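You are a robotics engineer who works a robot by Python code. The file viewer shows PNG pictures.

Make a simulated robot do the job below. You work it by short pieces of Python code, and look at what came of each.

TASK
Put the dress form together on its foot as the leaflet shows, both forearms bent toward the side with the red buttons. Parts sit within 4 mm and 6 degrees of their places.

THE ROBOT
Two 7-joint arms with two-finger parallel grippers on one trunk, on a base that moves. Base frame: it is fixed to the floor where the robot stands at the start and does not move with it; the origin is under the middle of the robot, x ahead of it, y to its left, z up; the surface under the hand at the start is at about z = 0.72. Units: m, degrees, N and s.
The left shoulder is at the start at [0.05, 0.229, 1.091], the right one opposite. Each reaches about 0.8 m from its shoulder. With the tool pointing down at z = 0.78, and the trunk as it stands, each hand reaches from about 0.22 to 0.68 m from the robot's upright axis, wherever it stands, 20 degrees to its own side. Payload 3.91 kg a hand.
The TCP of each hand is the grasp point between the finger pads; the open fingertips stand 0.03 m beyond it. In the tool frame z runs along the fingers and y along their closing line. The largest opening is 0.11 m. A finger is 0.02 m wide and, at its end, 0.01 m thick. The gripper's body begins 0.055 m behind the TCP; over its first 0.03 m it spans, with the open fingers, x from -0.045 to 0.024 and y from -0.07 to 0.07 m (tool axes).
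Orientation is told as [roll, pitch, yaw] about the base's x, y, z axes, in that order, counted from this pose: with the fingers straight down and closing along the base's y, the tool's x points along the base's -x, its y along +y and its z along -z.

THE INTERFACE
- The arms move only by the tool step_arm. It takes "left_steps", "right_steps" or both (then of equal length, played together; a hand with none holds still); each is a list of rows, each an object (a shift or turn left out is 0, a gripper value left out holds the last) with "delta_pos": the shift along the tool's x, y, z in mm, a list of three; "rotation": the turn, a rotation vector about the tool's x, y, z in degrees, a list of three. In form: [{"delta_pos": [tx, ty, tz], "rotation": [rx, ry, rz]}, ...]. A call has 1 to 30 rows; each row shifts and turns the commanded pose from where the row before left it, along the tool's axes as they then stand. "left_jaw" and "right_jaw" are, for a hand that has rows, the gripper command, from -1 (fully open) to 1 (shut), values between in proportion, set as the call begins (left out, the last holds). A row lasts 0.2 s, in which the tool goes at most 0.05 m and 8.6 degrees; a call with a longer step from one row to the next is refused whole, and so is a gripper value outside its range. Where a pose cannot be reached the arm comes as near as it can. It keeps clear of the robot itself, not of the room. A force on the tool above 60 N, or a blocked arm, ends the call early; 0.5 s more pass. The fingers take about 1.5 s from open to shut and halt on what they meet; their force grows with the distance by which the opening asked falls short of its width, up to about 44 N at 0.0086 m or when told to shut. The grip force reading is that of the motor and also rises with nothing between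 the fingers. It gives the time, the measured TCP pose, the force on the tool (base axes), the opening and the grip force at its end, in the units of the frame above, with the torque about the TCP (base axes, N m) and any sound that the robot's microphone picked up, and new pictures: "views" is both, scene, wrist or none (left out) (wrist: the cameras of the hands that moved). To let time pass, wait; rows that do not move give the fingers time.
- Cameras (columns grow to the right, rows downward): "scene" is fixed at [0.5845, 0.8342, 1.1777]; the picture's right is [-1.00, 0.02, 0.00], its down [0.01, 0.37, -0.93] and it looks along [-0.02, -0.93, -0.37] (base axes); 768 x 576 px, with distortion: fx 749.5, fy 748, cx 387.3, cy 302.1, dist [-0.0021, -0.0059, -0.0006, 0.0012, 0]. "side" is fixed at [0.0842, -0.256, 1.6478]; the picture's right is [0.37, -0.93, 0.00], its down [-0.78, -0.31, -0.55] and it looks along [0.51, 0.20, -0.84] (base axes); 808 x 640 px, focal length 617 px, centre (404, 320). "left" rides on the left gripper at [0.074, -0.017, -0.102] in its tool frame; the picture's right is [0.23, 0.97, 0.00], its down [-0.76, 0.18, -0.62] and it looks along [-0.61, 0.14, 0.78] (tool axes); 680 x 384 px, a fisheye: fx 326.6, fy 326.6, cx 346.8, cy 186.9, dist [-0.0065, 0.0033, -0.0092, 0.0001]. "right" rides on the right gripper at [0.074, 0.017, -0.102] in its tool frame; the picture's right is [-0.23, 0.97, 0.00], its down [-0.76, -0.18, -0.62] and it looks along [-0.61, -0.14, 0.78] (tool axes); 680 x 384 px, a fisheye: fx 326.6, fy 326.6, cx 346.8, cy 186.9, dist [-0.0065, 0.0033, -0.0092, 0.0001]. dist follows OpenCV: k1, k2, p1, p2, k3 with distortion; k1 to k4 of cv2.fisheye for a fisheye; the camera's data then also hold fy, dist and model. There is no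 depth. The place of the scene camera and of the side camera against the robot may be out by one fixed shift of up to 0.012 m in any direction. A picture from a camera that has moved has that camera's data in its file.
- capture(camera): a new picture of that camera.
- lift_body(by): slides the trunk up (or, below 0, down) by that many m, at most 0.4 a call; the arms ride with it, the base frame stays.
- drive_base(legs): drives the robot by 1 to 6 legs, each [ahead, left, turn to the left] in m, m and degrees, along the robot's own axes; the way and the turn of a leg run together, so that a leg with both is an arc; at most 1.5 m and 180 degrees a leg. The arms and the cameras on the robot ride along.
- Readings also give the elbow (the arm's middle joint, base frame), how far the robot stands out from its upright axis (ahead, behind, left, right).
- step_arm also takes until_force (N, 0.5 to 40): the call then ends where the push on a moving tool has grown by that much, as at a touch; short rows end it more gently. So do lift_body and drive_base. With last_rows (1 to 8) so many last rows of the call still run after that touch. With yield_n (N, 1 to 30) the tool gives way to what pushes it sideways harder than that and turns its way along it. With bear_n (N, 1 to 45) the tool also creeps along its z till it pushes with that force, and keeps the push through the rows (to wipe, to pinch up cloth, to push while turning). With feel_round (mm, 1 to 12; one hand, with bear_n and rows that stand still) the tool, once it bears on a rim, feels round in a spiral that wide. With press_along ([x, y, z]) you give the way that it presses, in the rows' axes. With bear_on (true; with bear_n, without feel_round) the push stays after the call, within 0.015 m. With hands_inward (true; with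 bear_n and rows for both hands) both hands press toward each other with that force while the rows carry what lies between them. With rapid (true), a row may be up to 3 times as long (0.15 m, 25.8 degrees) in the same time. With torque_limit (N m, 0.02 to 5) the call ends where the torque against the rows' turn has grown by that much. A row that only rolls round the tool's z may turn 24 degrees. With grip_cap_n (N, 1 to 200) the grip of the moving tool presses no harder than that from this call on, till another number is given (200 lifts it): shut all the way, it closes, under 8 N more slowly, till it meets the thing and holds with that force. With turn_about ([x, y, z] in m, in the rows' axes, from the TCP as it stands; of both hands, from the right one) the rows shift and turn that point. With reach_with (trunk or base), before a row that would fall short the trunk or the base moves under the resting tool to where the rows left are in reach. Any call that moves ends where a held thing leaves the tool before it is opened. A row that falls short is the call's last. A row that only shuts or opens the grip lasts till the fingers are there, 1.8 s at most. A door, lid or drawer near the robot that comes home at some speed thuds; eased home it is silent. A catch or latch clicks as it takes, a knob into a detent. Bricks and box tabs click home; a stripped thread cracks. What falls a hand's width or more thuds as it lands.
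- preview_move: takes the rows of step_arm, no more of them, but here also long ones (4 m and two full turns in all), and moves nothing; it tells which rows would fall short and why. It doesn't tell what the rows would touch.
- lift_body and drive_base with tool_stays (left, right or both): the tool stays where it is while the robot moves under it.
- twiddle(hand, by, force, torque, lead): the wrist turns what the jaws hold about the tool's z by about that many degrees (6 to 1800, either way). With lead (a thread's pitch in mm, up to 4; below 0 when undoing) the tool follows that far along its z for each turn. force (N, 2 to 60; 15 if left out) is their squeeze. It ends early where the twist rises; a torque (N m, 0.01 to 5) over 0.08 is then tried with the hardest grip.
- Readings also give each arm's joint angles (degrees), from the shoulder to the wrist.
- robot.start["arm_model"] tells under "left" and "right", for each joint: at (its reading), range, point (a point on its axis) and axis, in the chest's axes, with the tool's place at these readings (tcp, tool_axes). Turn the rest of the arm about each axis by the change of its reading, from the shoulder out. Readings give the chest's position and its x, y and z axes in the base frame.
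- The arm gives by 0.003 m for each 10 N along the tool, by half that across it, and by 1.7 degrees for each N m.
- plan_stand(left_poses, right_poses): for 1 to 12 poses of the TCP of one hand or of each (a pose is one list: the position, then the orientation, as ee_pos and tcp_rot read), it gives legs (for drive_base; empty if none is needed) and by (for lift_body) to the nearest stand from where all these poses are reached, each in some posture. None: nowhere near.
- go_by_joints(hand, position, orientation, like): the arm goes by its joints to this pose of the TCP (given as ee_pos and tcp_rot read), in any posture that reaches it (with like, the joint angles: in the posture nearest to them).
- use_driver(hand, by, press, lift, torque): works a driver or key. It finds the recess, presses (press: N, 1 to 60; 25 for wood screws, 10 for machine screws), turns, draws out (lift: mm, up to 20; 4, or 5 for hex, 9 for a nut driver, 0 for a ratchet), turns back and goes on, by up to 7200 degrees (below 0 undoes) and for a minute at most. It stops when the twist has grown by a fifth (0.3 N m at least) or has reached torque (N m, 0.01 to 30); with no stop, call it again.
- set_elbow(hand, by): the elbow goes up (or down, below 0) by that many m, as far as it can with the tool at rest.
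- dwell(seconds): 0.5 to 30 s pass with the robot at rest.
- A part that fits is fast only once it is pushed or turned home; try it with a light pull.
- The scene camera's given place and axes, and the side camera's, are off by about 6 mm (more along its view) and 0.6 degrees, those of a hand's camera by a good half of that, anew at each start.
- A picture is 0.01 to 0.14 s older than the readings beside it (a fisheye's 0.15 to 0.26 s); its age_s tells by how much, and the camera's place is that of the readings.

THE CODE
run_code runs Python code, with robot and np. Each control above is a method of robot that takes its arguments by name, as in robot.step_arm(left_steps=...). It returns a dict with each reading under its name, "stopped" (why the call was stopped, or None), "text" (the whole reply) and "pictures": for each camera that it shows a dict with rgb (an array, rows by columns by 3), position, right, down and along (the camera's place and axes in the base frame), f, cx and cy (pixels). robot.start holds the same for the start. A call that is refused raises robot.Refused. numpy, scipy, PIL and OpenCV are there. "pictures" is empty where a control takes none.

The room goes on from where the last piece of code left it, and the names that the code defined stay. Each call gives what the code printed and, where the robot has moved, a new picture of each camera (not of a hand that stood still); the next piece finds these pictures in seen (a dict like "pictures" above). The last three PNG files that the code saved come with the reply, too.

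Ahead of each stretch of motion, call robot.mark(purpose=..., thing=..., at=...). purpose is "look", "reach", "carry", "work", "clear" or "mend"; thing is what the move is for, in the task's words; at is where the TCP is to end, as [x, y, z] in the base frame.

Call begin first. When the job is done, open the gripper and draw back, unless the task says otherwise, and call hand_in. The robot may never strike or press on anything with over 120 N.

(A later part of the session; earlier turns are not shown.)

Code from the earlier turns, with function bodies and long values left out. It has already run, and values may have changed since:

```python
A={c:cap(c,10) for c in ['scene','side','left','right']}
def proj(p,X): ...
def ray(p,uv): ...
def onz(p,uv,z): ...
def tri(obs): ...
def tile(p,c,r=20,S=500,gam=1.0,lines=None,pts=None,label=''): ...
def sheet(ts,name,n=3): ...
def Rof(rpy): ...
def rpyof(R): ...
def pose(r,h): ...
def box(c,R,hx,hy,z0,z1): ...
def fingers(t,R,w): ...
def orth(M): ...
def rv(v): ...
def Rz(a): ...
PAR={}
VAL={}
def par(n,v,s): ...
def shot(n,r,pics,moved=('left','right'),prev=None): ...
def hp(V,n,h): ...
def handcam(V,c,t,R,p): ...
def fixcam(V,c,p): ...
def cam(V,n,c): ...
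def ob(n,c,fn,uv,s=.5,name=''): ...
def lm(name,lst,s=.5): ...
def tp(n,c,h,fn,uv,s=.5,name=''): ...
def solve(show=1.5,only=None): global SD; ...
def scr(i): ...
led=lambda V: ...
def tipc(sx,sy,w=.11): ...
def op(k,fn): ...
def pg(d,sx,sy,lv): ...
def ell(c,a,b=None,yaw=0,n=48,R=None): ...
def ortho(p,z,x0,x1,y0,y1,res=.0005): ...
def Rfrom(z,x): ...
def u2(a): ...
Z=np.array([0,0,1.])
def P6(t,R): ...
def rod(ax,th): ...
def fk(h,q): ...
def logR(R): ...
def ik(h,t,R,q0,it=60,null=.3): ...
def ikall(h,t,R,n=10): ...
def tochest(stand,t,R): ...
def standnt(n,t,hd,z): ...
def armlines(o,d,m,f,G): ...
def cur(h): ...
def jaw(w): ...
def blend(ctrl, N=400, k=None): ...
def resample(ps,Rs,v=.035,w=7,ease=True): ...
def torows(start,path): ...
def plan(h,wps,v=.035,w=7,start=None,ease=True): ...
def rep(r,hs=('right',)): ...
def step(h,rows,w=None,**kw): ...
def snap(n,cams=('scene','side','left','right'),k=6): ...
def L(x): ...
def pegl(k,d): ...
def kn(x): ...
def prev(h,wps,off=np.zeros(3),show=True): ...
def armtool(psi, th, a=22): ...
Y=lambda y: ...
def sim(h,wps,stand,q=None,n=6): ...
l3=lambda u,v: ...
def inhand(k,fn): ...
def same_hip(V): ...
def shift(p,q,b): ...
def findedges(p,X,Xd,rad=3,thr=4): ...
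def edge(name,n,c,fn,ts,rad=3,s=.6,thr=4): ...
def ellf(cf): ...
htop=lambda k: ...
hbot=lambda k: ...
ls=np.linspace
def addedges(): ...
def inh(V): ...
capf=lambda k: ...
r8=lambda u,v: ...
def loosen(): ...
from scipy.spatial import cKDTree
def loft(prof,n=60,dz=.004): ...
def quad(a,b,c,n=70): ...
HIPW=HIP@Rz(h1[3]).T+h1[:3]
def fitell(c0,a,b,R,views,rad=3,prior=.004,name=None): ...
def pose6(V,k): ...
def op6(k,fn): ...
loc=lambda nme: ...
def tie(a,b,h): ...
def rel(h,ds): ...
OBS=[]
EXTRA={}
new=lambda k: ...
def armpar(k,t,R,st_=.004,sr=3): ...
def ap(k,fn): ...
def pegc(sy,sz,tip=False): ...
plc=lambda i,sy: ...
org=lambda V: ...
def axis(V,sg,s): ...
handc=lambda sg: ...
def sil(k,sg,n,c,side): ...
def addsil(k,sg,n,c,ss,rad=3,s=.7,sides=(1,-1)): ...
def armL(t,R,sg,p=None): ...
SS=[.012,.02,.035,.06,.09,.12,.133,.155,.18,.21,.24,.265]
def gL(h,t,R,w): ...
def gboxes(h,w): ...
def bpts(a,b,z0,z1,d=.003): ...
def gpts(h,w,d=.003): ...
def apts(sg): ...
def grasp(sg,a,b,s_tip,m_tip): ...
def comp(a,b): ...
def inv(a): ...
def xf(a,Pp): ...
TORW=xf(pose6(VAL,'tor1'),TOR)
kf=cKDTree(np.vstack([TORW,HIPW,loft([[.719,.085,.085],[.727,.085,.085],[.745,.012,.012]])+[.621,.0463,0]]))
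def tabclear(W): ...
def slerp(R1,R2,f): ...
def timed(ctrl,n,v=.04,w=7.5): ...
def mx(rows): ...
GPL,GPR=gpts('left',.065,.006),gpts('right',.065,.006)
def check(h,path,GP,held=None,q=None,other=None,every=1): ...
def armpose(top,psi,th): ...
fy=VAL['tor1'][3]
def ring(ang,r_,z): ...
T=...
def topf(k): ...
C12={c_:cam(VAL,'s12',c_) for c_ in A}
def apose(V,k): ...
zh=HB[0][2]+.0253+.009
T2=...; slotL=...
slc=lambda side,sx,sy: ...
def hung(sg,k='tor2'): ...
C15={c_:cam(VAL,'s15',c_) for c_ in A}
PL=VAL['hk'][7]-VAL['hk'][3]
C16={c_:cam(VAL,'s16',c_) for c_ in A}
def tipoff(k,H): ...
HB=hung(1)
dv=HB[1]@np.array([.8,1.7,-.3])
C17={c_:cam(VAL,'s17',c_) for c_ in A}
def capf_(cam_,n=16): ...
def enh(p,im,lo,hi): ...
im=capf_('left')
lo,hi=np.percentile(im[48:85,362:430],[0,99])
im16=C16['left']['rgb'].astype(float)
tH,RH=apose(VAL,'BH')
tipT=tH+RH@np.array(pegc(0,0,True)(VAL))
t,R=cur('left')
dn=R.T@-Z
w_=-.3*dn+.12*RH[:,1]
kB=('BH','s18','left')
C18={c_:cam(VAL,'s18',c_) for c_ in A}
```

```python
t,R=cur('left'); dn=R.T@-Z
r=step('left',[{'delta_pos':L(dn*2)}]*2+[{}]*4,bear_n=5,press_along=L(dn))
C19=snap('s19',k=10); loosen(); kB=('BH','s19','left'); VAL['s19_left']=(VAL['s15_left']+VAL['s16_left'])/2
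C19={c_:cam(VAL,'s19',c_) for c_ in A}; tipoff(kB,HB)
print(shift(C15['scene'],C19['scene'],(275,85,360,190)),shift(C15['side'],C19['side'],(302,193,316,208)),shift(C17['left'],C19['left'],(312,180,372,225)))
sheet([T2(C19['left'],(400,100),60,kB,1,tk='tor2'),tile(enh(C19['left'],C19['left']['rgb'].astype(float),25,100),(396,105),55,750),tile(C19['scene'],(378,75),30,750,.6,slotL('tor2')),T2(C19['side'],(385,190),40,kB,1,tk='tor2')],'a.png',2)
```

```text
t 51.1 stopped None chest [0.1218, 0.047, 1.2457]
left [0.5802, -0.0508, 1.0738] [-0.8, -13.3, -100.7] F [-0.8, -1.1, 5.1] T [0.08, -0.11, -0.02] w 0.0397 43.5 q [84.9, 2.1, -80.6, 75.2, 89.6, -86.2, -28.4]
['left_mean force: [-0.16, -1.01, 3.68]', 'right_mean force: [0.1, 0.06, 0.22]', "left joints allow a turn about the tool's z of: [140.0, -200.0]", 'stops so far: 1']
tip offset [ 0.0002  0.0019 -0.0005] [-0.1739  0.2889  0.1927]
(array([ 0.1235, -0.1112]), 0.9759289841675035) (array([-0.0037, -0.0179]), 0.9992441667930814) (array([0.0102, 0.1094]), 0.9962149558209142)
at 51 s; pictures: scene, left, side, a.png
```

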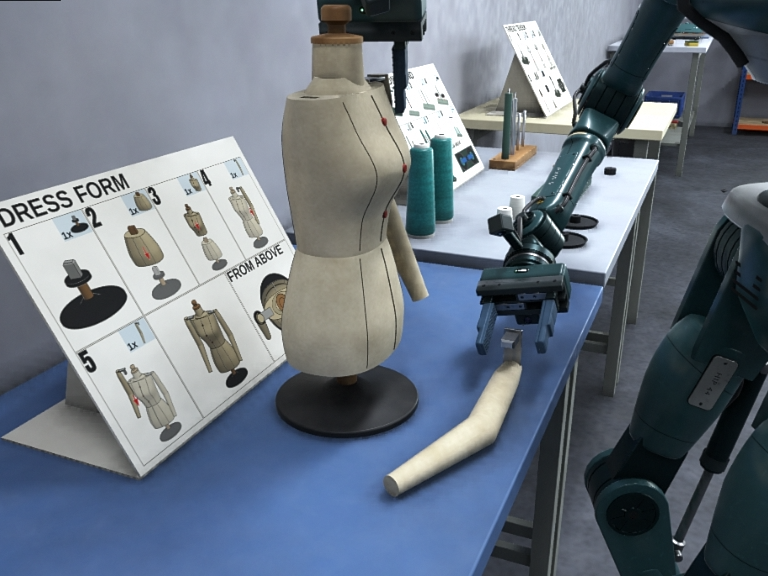

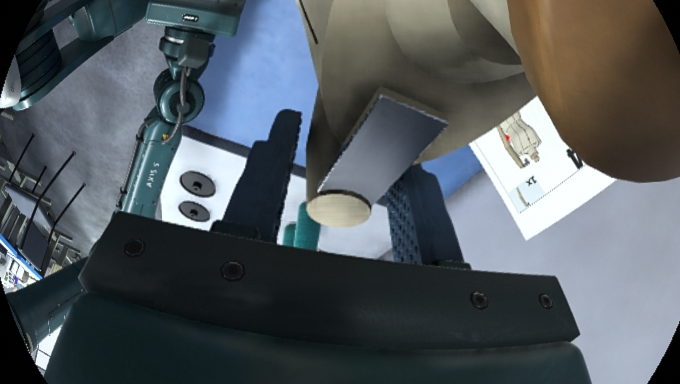

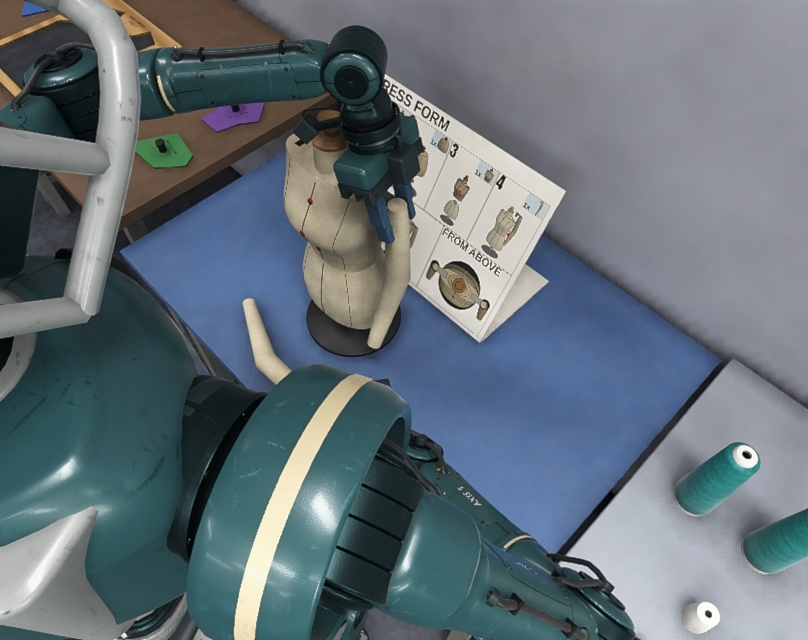

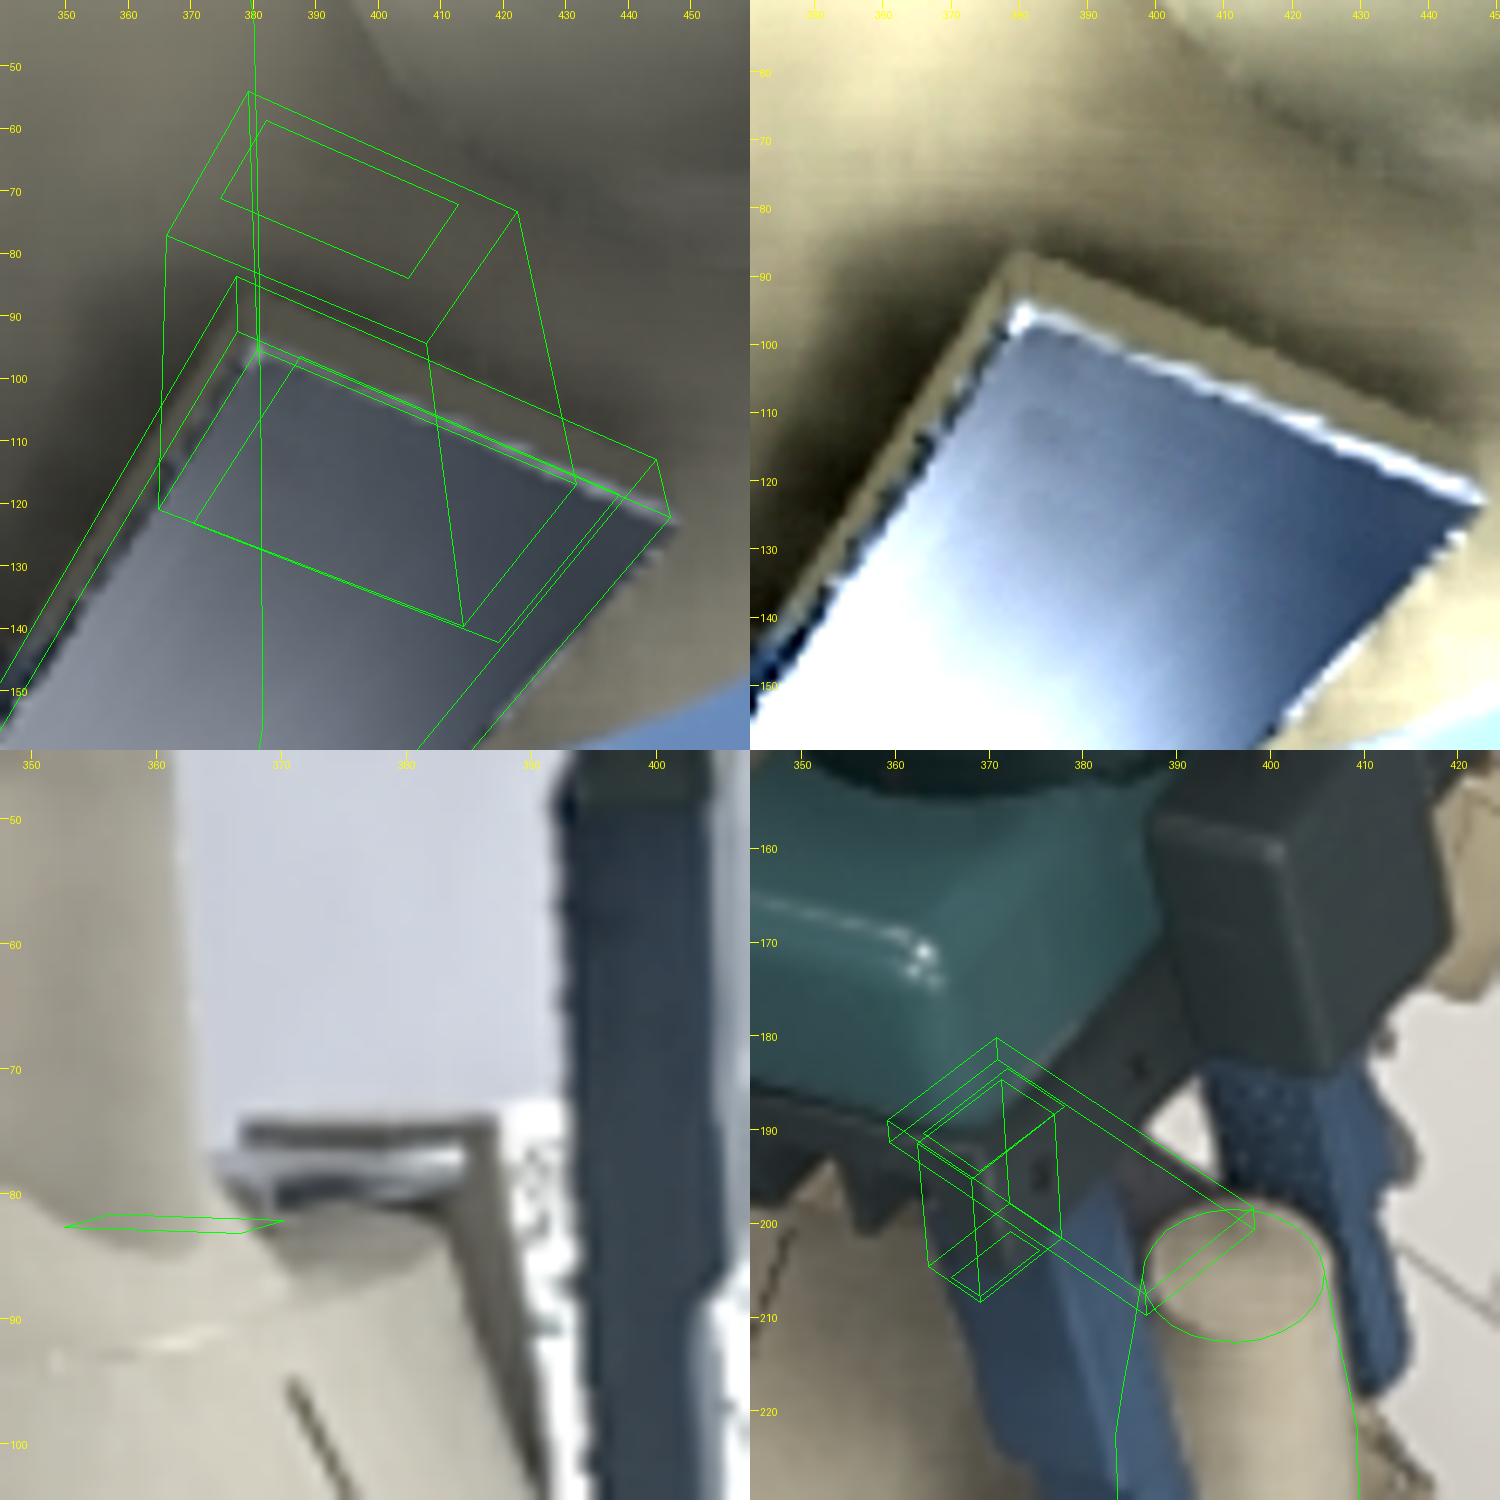

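```python
for a_,b_,s__,m_ in [(19.5,11,.038,-.0005),(19,12,.036,.001),(19,13,.036,.001),(18,13,.036,.002),(18.5,13,.038,.002)]:
    g=grasp(-1,a_,b_,s__,m_); G1=gpts('right',.041); dd=kf.query(xf(comp(hung(-1),g),G1))[0]; G0=gpts('right',.049); W=xf(comp(apose(VAL,'A0'),g),G0)
    print(a_,b_,s__,m_,'tab fing %.4f body %.4f | cam %.4f fing %.4f'%(tabclear(W[G0[:,2]>-.05]),tabclear(W[G0[:,2]<-.05]),dd[G1[:,2]<-.05].min(),dd[G1[:,2]>-.05].min()))
gA=grasp(-1,18.5,13,.037,.002); GA=comp(apose(VAL,'A0'),gA)
print(shift(C12['right'],C19['right'],(312,92,400,210)))
tl,Rl=cur('left'); fr=u2(158.9); Rrest=Y(-100); rest=np.array([.42,.42,1.08])
pL=timed([(tl,Rl),(tl+Z*.06,Rl),(tl+Z*.09+fr*.1,slerp(Rl,Rrest,.2)),([.42,.22,1.14],slerp(Rl,Rrest,.8)),(rest,Rrest)],18)
rL=torows((tl,Rl),pL); print(mx(rL))
fig2=cKDTree(np.vstack([TORW,HIPW,xf(hung(1),apts(1))])); kf0=kf; kf=fig2
check('left',pL,gpts('left',.062,.004))
sR=hp(VAL,'s12','right'); pR=timed([sR,GA],6); rR=[{}]*12+torows(sR,pR)
print(robot.preview_move(left_steps=rL,right_steps=rR)['text'])
```

```text
19.5 11 0.038 -0.0005 tab fing 0.0029 body 0.0045 | cam 0.0066 fing 0.0036
19 12 0.036 0.001 tab fing 0.0038 body 0.0049 | cam 0.0102 fing 0.0028
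19 13 0.036 0.001 tab fing 0.0033 body 0.0046 | cam 0.0117 fing 0.0023
18 13 0.036 0.002 tab fing 0.0042 body 0.0039 | cam 0.0123 fing 0.0021
18.5 13 0.038 0.002 tab fing 0.0042 body 0.0047 | cam 0.0112 fing 0.0016
(array([-1.6005, -2.0832]), 0.9631710438779075)
(np.float64(36.1), np.float64(1.2))
0 [ 0.579 -0.051  1.088] q [ 86.   2. -80.  75.  91. -87. -28.] e 0.000 fig 0.011 forearm 0.069 tab 0.337
1 [ 0.573 -0.048  1.114] q [ 89.   3. -78.  77.  93. -90. -26.] e 0.000 fig 0.008 forearm 0.093 tab 0.363
2 [ 0.551 -0.039  1.141] q [ 91.   5. -77.  83.  95. -92. -22.] e 0.000 fig 0.026 forearm 0.122 tab 0.389
3 [ 0.52  -0.025  1.153] q [ 93.   8. -76.  91.  97. -93. -16.] e 0.000 fig 0.042 forearm 0.144 tab 0.401
4 [0.496 0.001 1.157] q [ 93.  12. -76. 100.  99. -94. -12.] e 0.000 fig 0.061 forearm 0.162 tab 0.405
5 [0.478 0.033 1.157] q [ 94.  18. -76. 107. 100. -95.  -9.] e 0.000 fig 0.075 forearm 0.176 tab 0.406
6 [0.465 0.066 1.155] q [ 94.  24. -75. 114. 102. -96.  -8.] e 0.000 fig 0.089 forearm 0.189 tab 0.404
7 [0.454 0.101 1.152] q [ 94.  30. -75. 120. 103. -96.  -8.] e 0.000 fig 0.106 forearm 0.201 tab 0.401
8 [0.445 0.135 1.148] q [ 94.  37. -75. 125. 104. -97. -10.] e 0.000 fig 0.125 forearm 0.214 tab 0.397
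9 [0.438 0.17  1.142] q [ 93.  44. -75. 129. 105. -97. -13.] e 0.000 fig 0.143 forearm 0.229 tab 0.392
10 [0.433 0.205 1.136] q [ 93.  51. -75. 133. 104. -98. -17.] e 0.000 fig 0.162 forearm 0.245 tab 0.385
11 [0.428 0.24  1.128] q [ 92.  59. -75. 135. 104. -98. -23.] e 0.000 fig 0.184 forearm 0.263 tab 0.378
12 [0.425 0.275 1.12 ] q [ 90.  67. -75. 136. 103. -98. -29.] e 0.000 fig 0.208 forearm 0.283 tab 0.370
13 [0.423 0.31  1.111] q [ 89.  75. -76. 137. 101. -98. -37.] e 0.000 fig 0.233 forearm 0.304 tab 0.362
14 [0.421 0.345 1.102] q [ 88.  82. -77. 136.  99. -97. -45.] e 0.000 fig 0.260 forearm 0.327 tab 0.354
15 [0.42  0.38  1.092] q [ 86.  88. -78. 134.  96. -96. -53.] e 0.000 fig 0.284 forearm 0.346 tab 0.346
16 [0.42  0.406 1.084] q [ 85.  92. -79. 132.  95. -94. -59.] e 0.000 fig 0.304 forearm 0.360 tab 0.340
17 [0.42 0.42 1.08] q [ 84.  94. -79. 131.  94. -94. -62.] e 0.000 fig 0.314 forearm 0.367 tab 0.337
every row is in reach
at 51 s; pictures: scene, side
```

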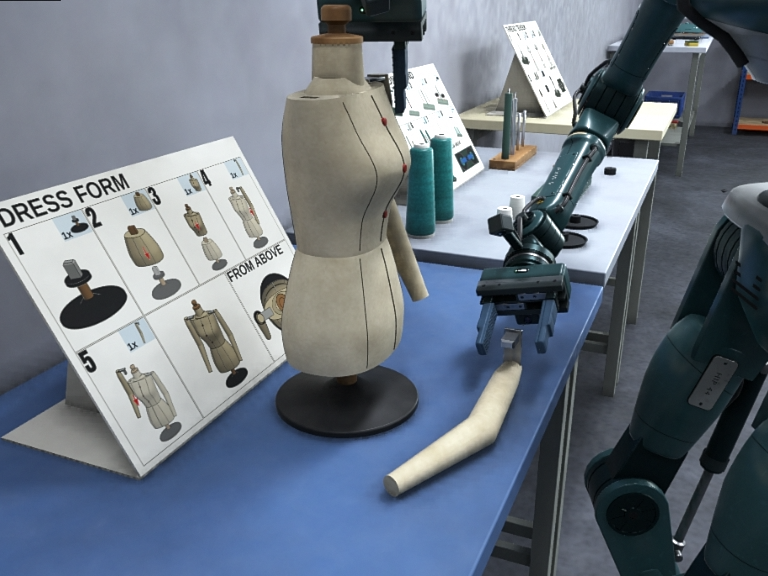

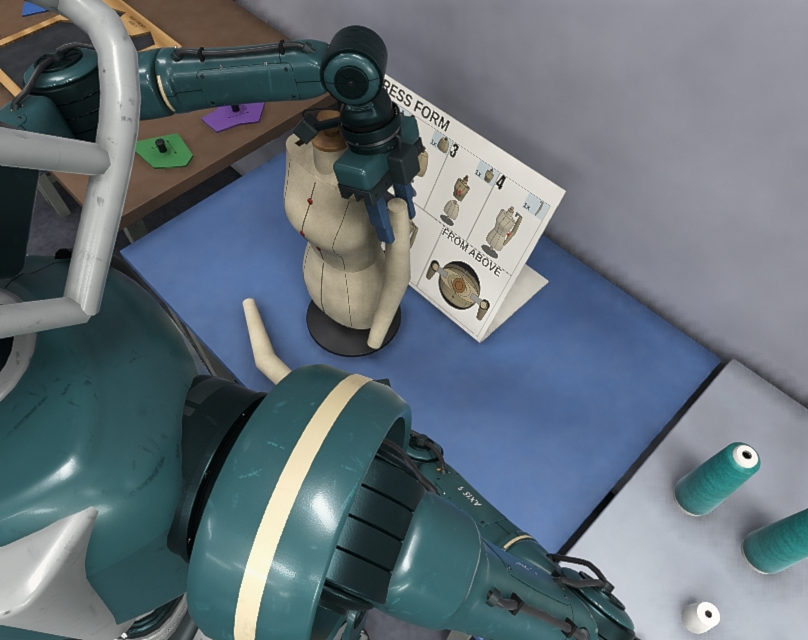

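```python
kf=kf0
for a_,b_,s__,m_ in [(18.5,11,.034,0),(19,11,.034,-.0005),(19,10.5,.033,-.0005)]:
    g=grasp(-1,a_,b_,s__,m_); G1=gpts('right',.041); dd=kf.query(xf(comp(hung(-1),g),G1))[0]; G0=gpts('right',.049); W=xf(comp(apose(VAL,'A0'),g),G0)
    print(a_,b_,s__,m_,'tab fing %.4f body %.4f | cam %.4f fing %.4f'%(tabclear(W[G0[:,2]>-.05]),tabclear(W[G0[:,2]<-.05]),dd[G1[:,2]<-.05].min(),dd[G1[:,2]>-.05].min()))
gA=grasp(-1,19,11,.034,-.0003); GA=comp(apose(VAL,'A0'),gA); kf=fig2
rest=np.array([.46,.44,1.08])
pL=timed([(tl,Rl),(tl+Z*.07,Rl),(tl+Z*.085+fr*.085,slerp(Rl,Rrest,.2)),([.46,.22,1.14],slerp(Rl,Rrest,.8)),(rest,Rrest)],18)
G6=gpts('left',.062,.004); print([round(float(kf.query(xf(p,G6))[0].min()),3) for p in pL])
rL=torows((tl,Rl),pL); pR=timed([sR,GA],6); rR=[{}]*12+torows(sR,pR); print(mx(rL),mx(rR))
pv=robot.preview_move(left_steps=rL,right_steps=rR)['text']; print(pv)
if pv.startswith('every'):
    robot.mark(purpose='clear',thing='left arm of the dress form',at=L(rest))
    r=step('left',rel('left',[[0,0,1.2],[0,0,.8]]),w=.062)
    if r['left_width']>.055:
        r=rep(robot.step_arm(left_steps=rL,right_steps=rR,right_jaw=jaw(.049)),('left','right'))
        C20=snap('s20'); loosen(); VAL['s20_right']=VAL['s12_right'].copy(); C20={c_:cam(VAL,'s20',c_) for c_ in A}
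        d=comp(inv(hp(VAL,'s20','right')),GA); print(d[0],np.degrees(logR(d[1])))
        HB=hung(1)
        sheet([T(C20['right'],(330,150),110,'A0',-1),T(C20['side'],(385,265),95,HB,1),tile(C20['side'],(382,197),30,750,.8),tile(C20['scene'],(378,75),30,750,.6,slotL('tor2'))],'a.png',2)
```

```text
18.5 11 0.034 0 tab fing 0.0034 body 0.0034 | cam 0.0088 fing 0.0050
19 11 0.034 -0.0005 tab fing 0.0030 body 0.0037 | cam 0.0085 fing 0.0050
19 10.5 0.033 -0.0005 tab fing 0.0033 body 0.0039 | cam 0.0078 fing 0.0056
[0.012, 0.01, 0.03, 0.041, 0.054, 0.059, 0.071, 0.086, 0.107, 0.125, 0.146, 0.17, 0.197, 0.226, 0.252, 0.279, 0.301, 0.312]
(np.float64(36.7), np.float64(1.3)) (np.float64(9.2), np.float64(0.2))
every row is in reach
t 51.6 stopped None chest [0.1222, 0.047, 1.2455]
left [0.5808, -0.051, 1.0726] [-0.8, -13.3, -100.7] F [-0.1, -0.4, 0.0] T [0.01, 0.04, 0.02] w 0.0616 0.0 q [84.9, 2.2, -80.7, 75.4, 89.5, -86.1, -28.3]
["left joints allow a turn about the tool's z of: [140.0, -200.0]", 'stops so far: 1']
t 55.7 stopped None chest [0.1223, 0.0469, 1.246]
left [0.4608, 0.4415, 1.0777] [0.0, -0.2, -100.2] F [-0.5, 0.2, 0.1] T [0.01, -0.01, -0.01] w 0.0616 0.1 q [75.0, 88.8, -70.5, 121.3, 92.4, -93.9, -67.7]
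right [0.4233, 0.0133, 0.7487] [-31.4, 66.2, -142.7] F [-0.4, 0.2, -0.3] T [-0.01, 0.01, -0.02] w 0.0494 0.0 q [5.7, 35.4, -62.1, 86.2, -36.3, 19.7, -114.1]
["left joints allow a turn about the tool's z of: [100.0, -240.0]", "right joints allow a turn about the tool's z of: [360.0, -80.0]", 'stops so far: 1']
[-0.0001 -0.0011 -0.    ] [-0.082   0.1618  0.2366]
at 56 s; pictures: scene, right, left, side, a.png
```

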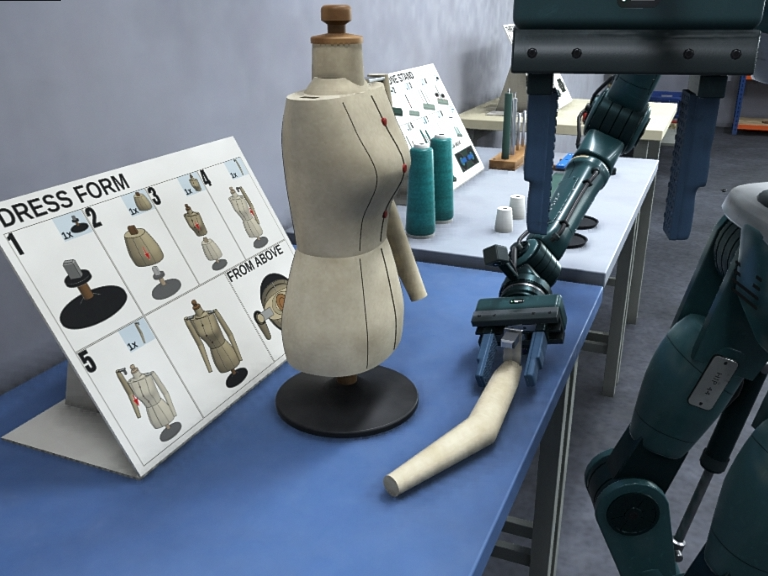

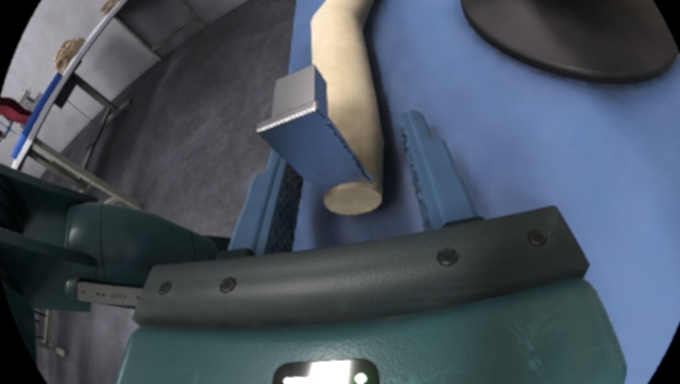

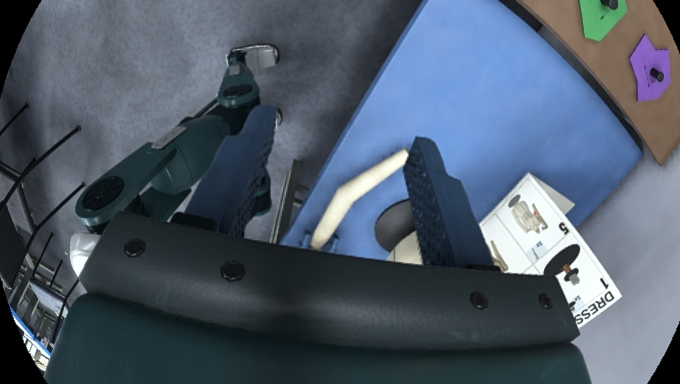

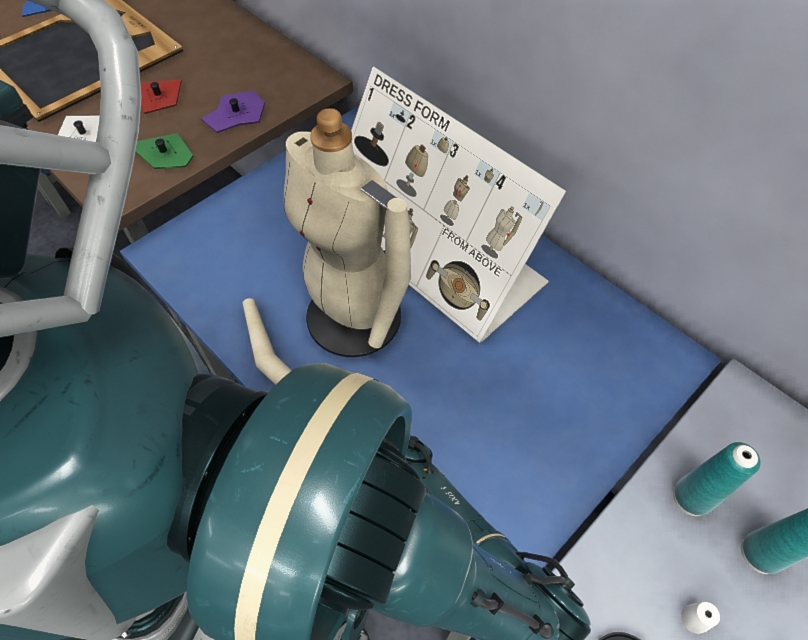

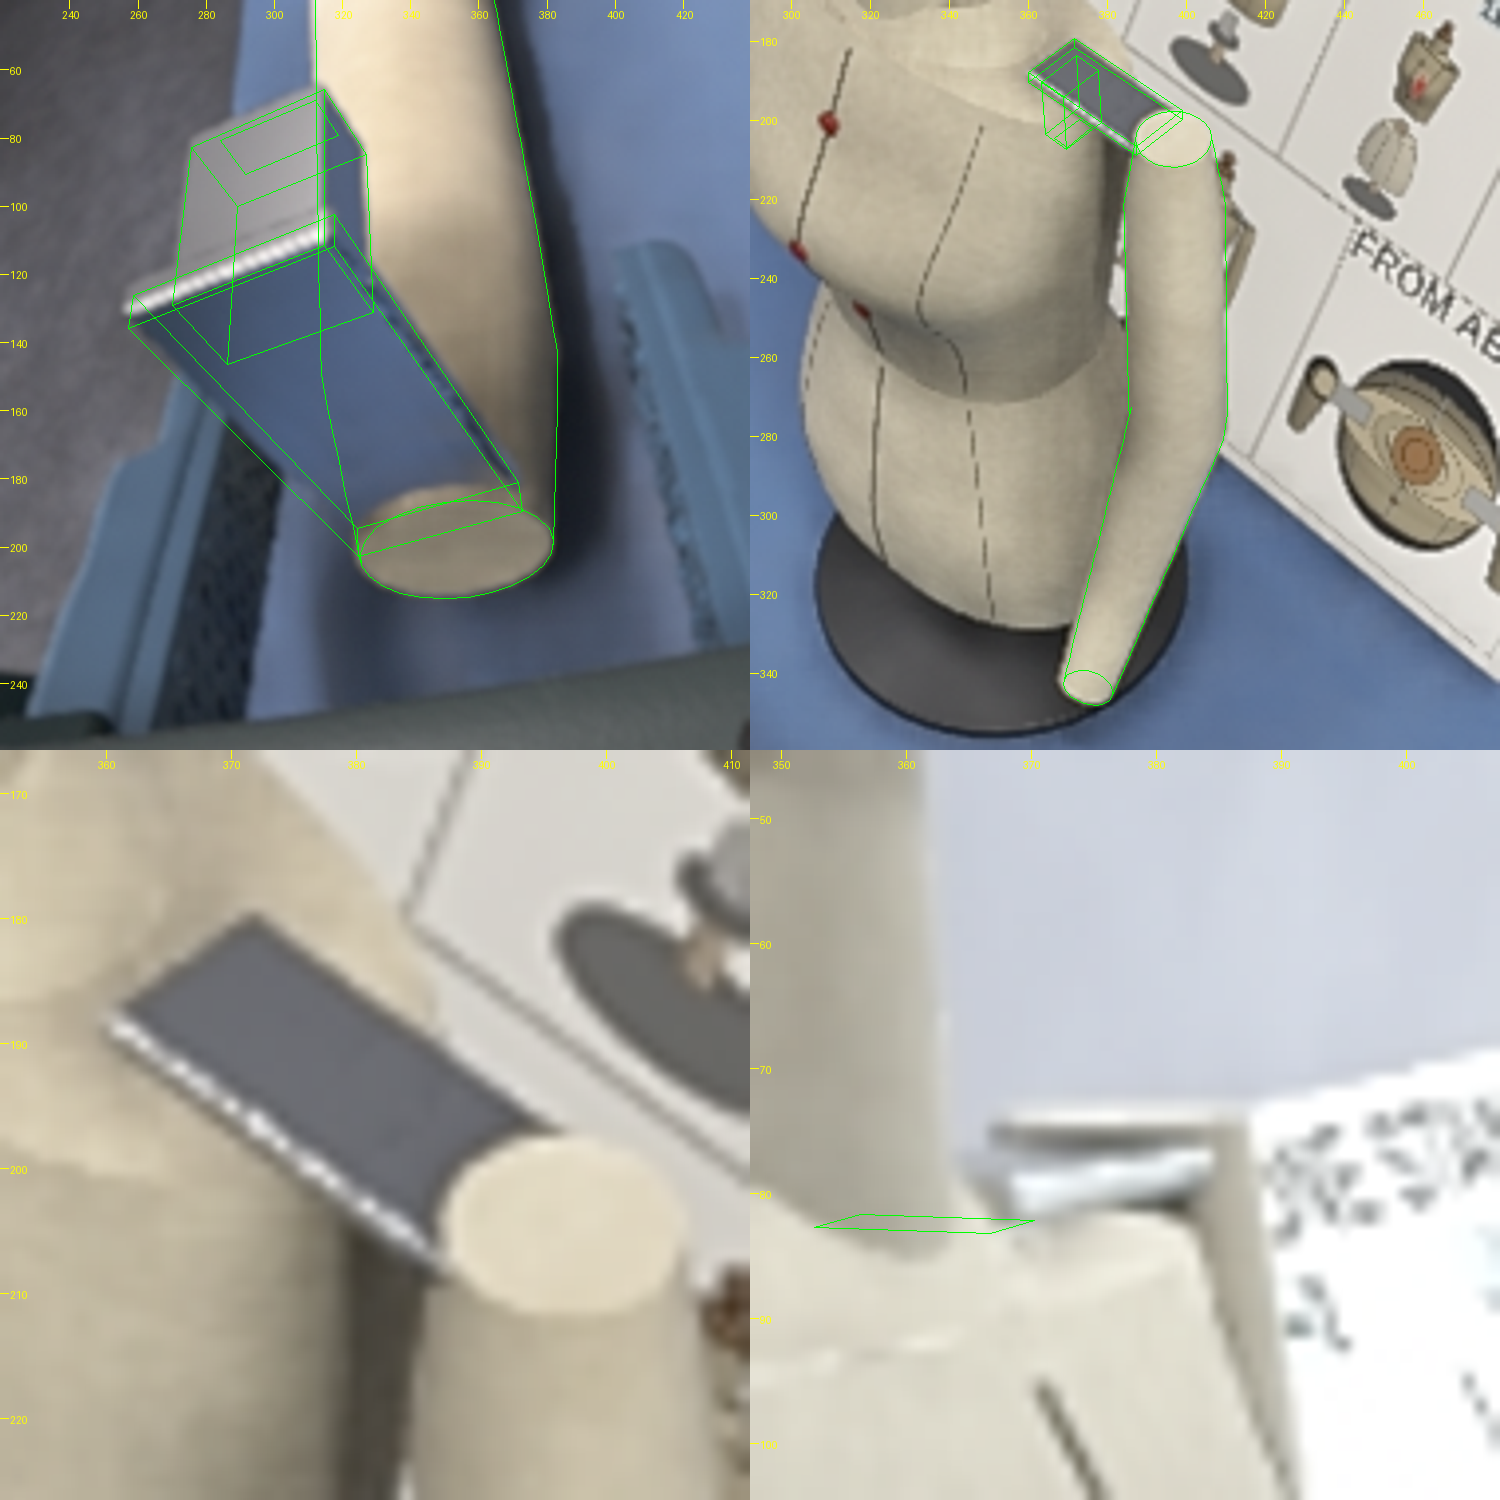

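```python
robot.mark(purpose='reach',thing='right arm of the dress form',at=L(GA[0]))
r=step('right',[{}],w=0)
C21=snap('s21'); loosen(); VAL['s21_right']=VAL['s12_right'].copy()
if .03<r['right_width']<.043:
    a0=apose(VAL,'A0'); s_=hp(VAL,'s21','right'); g21=comp(inv(a0),s_); a1=(a0[0]+[0,0,.045],a0[1]@rv([0,5,0]))
    rows,path=plan('right',[comp(a1,g21)],v=.016,start=s_,ease=False)
    robot.mark(purpose='carry',thing='right arm of the dress form',at=L(comp(hung(-1),gA)[0]))
    r=step('right',rows)
    C22=snap('s22'); loosen()
    sheet([tile(C21['right'],(293,100),45,750,.8),tile(C22['right'],(293,100),45,750,.8),tile(C21['right'],(350,190),42,750,.7),tile(C22['right'],(350,190),42,750,.7)],'a.png',2)
```

```text
t 56.7 stopped None chest [0.1222, 0.047, 1.246]
right [0.4233, 0.0133, 0.7488] [-31.1, 66.2, -142.7] F [0.2, -0.3, -0.1] T [-0.01, 0.01, 0.01] w 0.0396 44.1 q [5.7, 35.5, -62.1, 86.3, -36.3, 19.7, -114.1]
['left_mean force: [-0.18, -0.14, -0.18]', 'right_mean force: [-0.18, -0.01, -0.33]', "right joints allow a turn about the tool's z of: [360.0, -80.0]", 'stops so far: 1']
t 57.7 stopped None chest [0.1223, 0.047, 1.246]
right [0.4238, 0.0151, 0.7947] [-26.2, 61.8, -137.8] F [-0.9, 0.1, -1.0] T [-0.05, 0.03, -0.01] w 0.0396 43.8 q [19.9, 44.1, -79.4, 100.2, -38.3, 4.6, -99.8]
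["right joints allow a turn about the tool's z of: [360.0, -110.0]", 'stops so far: 1']
at 58 s; pictures: scene, right, side, a.png
```

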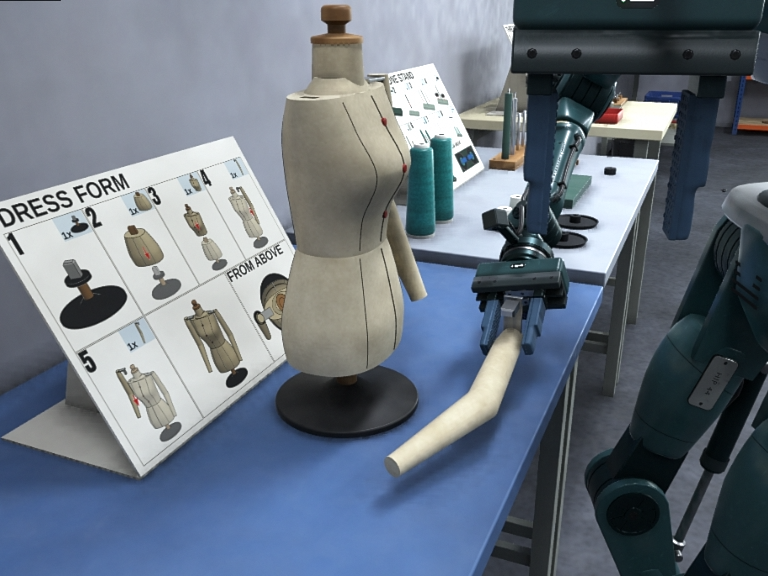

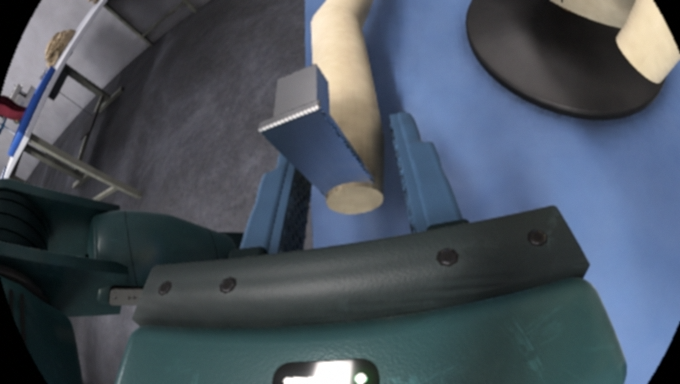

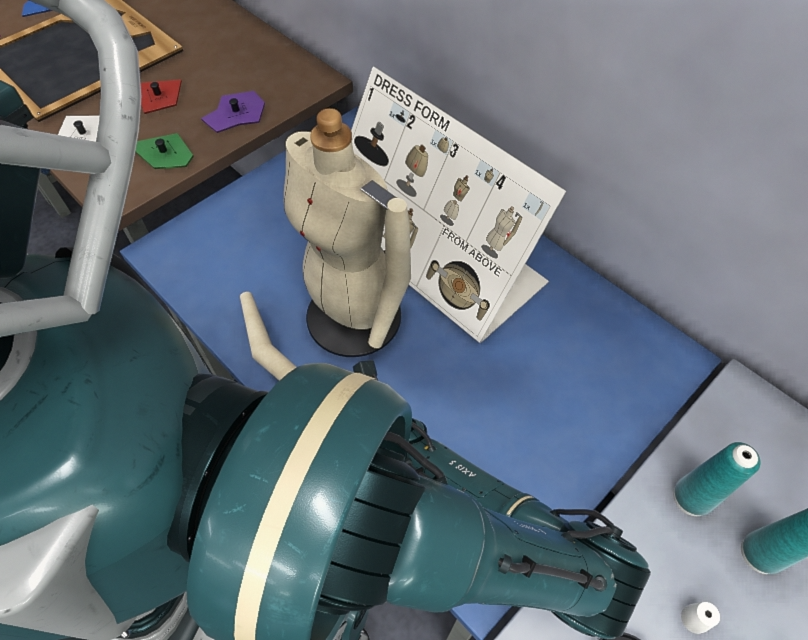

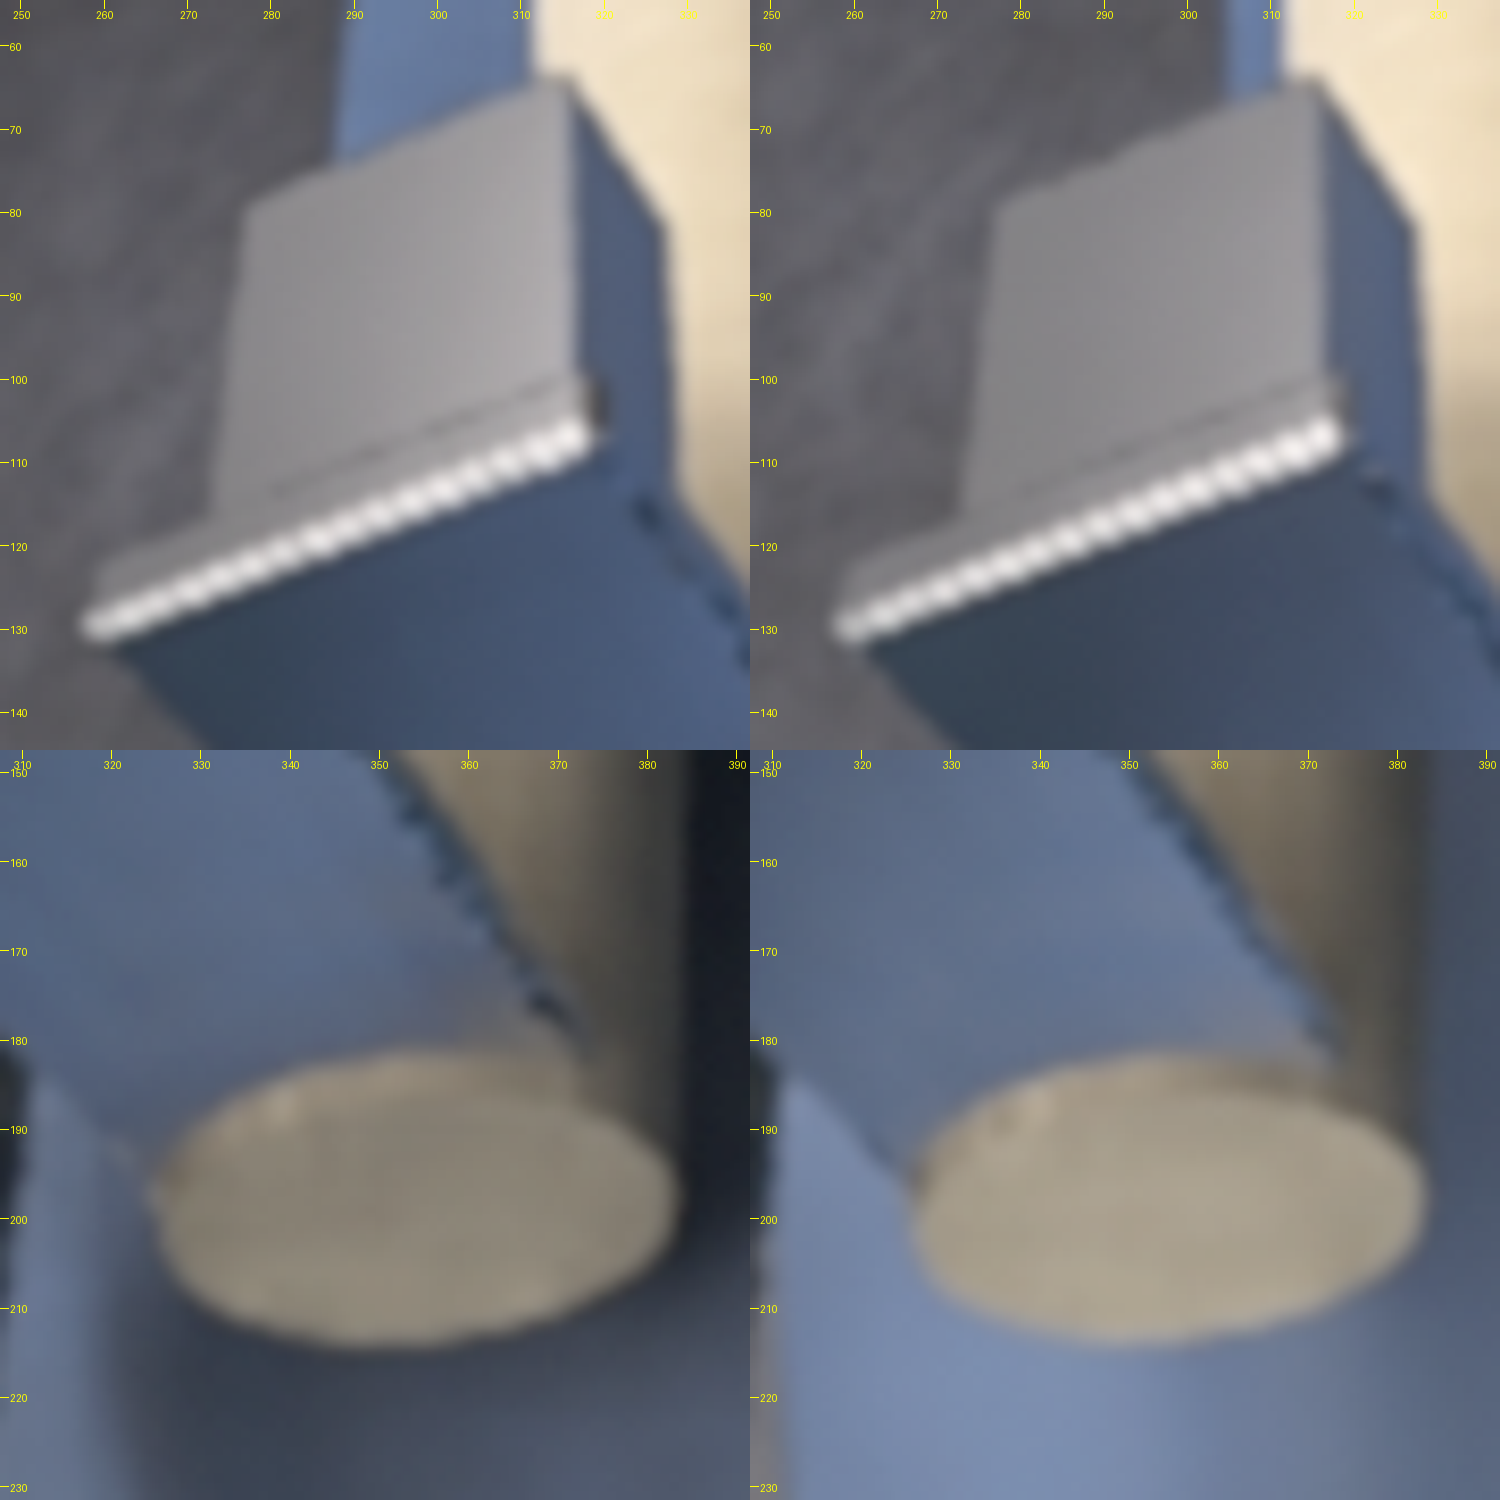

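```python
OBS_B,EXTRA_B=OBS,EXTRA; OBS=[];EXTRA={}; FROZEN=set(PAR)-{'s22_right'}
armpar('AH',*inv(g21),.0012,.5); kA=('AH','s22','right')
pickA=[(pegc(-1,1),(316,63.3)),(pegc(1,1),(277,79)),(pegc(-1,-1),(327.5,81.5)),(plc(0,-1),(319.3,109)),(plc(0,1),(257.5,132.3)),(plc(1,-1),(319,98.7)),(plc(1,1),(259.3,121.8)),(org,(354.7,199.8))]
for fn,uv in pickA: ob('s22','right',ap(kA,fn),uv,.9,'AH')
solve(2,new)
for rad in (4,2.5):
    edge('AHtop','s22','right',topf(kA),ls(190,370,9),rad)
    for side in (1,-1):
        u=proj(cam(VAL,'s22','right'),sil(kA,-1,'s22','right',side)(VAL,np.array([.03])))[0,0]
        addsil(kA,-1,'s22','right',[.008,.016,.024,.035,.05,.07,.1,.13] if u>350 else [.09,.11,.125,.135],rad,1,(side,))
    addsil(kA,-1,'s22','scene',SS[3:],rad,1);addsil(kA,-1,'s22','side',SS[5:],rad,1)
    solve(2,new)
print(VAL['AH'],SD['AH'],VAL['s22_right'])
gAm=inv(apose(VAL,'AH')); HA=hung(-1); s_=hp(VAL,'s22','right'); a1=apose(VAL,kA)
ctlA=[a1,armpose([.425,.06,.93],58,33),armpose([.45,.17,1.08],15,75),armpose(ring(fy-35,.175,zh+.008),fy-180-35,90),armpose(ring(fy-68,.16,zh+.012),fy-180-80,90),(HA[0]+Z*(PL+.007)-HA[1][:,2]*.002,HA[1])]
cA=timed([comp(c,gAm) for c in ctlA],30); rows=torows(s_,cA); print(mx(rows))
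oth=cKDTree(xf(cur('left'),GPL))
check('right',cA,gpts('right',.04,.004),xf(inv(gAm),apts(-1)),None,oth,2)
print(robot.preview_move(right_steps=rows)['text']); print(kf0.query(xf(comp(HA,gAm),gpts('right',.041)))[0].min())
```

```text
cost 5.194612593899945 n 16
cost 30.397200021217202 n 68
cost 15.84223716896773 n 66
[-0.0099 -0.0005 -0.0025  0.1348  0.2248  0.215 ] [0.0002 0.0001 0.0003 0.1782 0.1779 0.1492] [ 0.     -0.     -0.0008 -0.0657  0.0247 -0.0048]
(np.float64(37.7), np.float64(7.4))
0 [0.425 0.019 0.808] q [ 31.  45. -92. 105. -36.  -4. -94.] e 0.000 fig 0.058 forearm 0.147 tab 0.059 | held fig 0.091 leaf 0.228 tab 0.024 other 0.346
2 [0.429 0.045 0.87 ] q [  66.   37. -122.  121.   -8.  -31.  -92.] e 0.000 fig 0.084 forearm 0.149 tab 0.117 | held fig 0.084 leaf 0.217 tab 0.034 other 0.333
4 [0.435 0.074 0.931] q [  84.   24. -122.  127.   26.  -47.  -91.] e 0.000 fig 0.078 forearm 0.129 tab 0.176 | held fig 0.075 leaf 0.207 tab 0.043 other 0.309
6 [0.441 0.101 0.979] q [  96.   13. -115.  123.   57.  -53.  -91.] e 0.000 fig 0.075 forearm 0.134 tab 0.223 | held fig 0.061 leaf 0.203 tab 0.052 other 0.276
8 [0.448 0.127 1.017] q [ 101.    6. -108.  114.   81.  -60.  -92.] e 0.000 fig 0.078 forearm 0.139 tab 0.261 | held fig 0.043 leaf 0.208 tab 0.061 other 0.228
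10 [0.457 0.148 1.047] q [ 102.    1. -102.  103.   96.  -68.  -91.] e 0.000 fig 0.076 forearm 0.132 tab 0.294 | held fig 0.037 leaf 0.221 tab 0.074 other 0.196
12 [0.468 0.164 1.071] q [102.  -2. -99.  93. 105. -74. -85.] e 0.000 fig 0.071 forearm 0.129 tab 0.318 | held fig 0.042 leaf 0.239 tab 0.089 other 0.180
14 [0.481 0.173 1.088] q [103.  -3. -98.  87. 110. -76. -76.] e 0.000 fig 0.060 forearm 0.125 tab 0.335 | held fig 0.054 leaf 0.258 tab 0.101 other 0.167
16 [0.494 0.178 1.098] q [103.  -2. -97.  83. 113. -75. -66.] e 0.000 fig 0.053 forearm 0.121 tab 0.346 | held fig 0.068 leaf 0.275 tab 0.110 other 0.170
18 [0.509 0.181 1.106] q [103.  -1. -98.  82. 115. -73. -54.] e 0.000 fig 0.045 forearm 0.118 tab 0.354 | held fig 0.081 leaf 0.289 tab 0.118 other 0.183
20 [0.526 0.184 1.113] q [104.  -1. -98.  80. 116. -70. -42.] e 0.000 fig 0.047 forearm 0.117 tab 0.361 | held fig 0.075 leaf 0.299 tab 0.125 other 0.187
22 [0.548 0.188 1.119] q [105.  -1. -99.  77. 116. -68. -30.] e 0.000 fig 0.052 forearm 0.116 tab 0.367 | held fig 0.065 leaf 0.301 tab 0.131 other 0.193
24 [0.574 0.192 1.121] q [ 106.   -2. -102.   74.  115.  -65.  -17.] e 0.000 fig 0.056 forearm 0.116 tab 0.370 | held fig 0.053 leaf 0.291 tab 0.134 other 0.196
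26 [0.608 0.187 1.12 ] q [ 107.   -3. -104.   69.  114.  -63.   -5.] e 0.000 fig 0.051 forearm 0.110 tab 0.369 | held fig 0.034 leaf 0.266 tab 0.132 other 0.204
28 [0.647 0.157 1.113] q [ 107.   -1. -108.   67.  112.  -62.    3.] e 0.000 fig 0.021 forearm 0.096 tab 0.361 | held fig 0.010 leaf 0.221 tab 0.125 other 0.237
29 [0.657 0.145 1.11 ] q [ 107.   -0. -108.   66.  112.  -62.    4.] e 0.000 fig 0.017 forearm 0.091 tab 0.358 | held fig 0.007 leaf 0.207 tab 0.122 other 0.250
every row is in reach
0.0055321643099323055
at 58 s; pictures: scene, side
```

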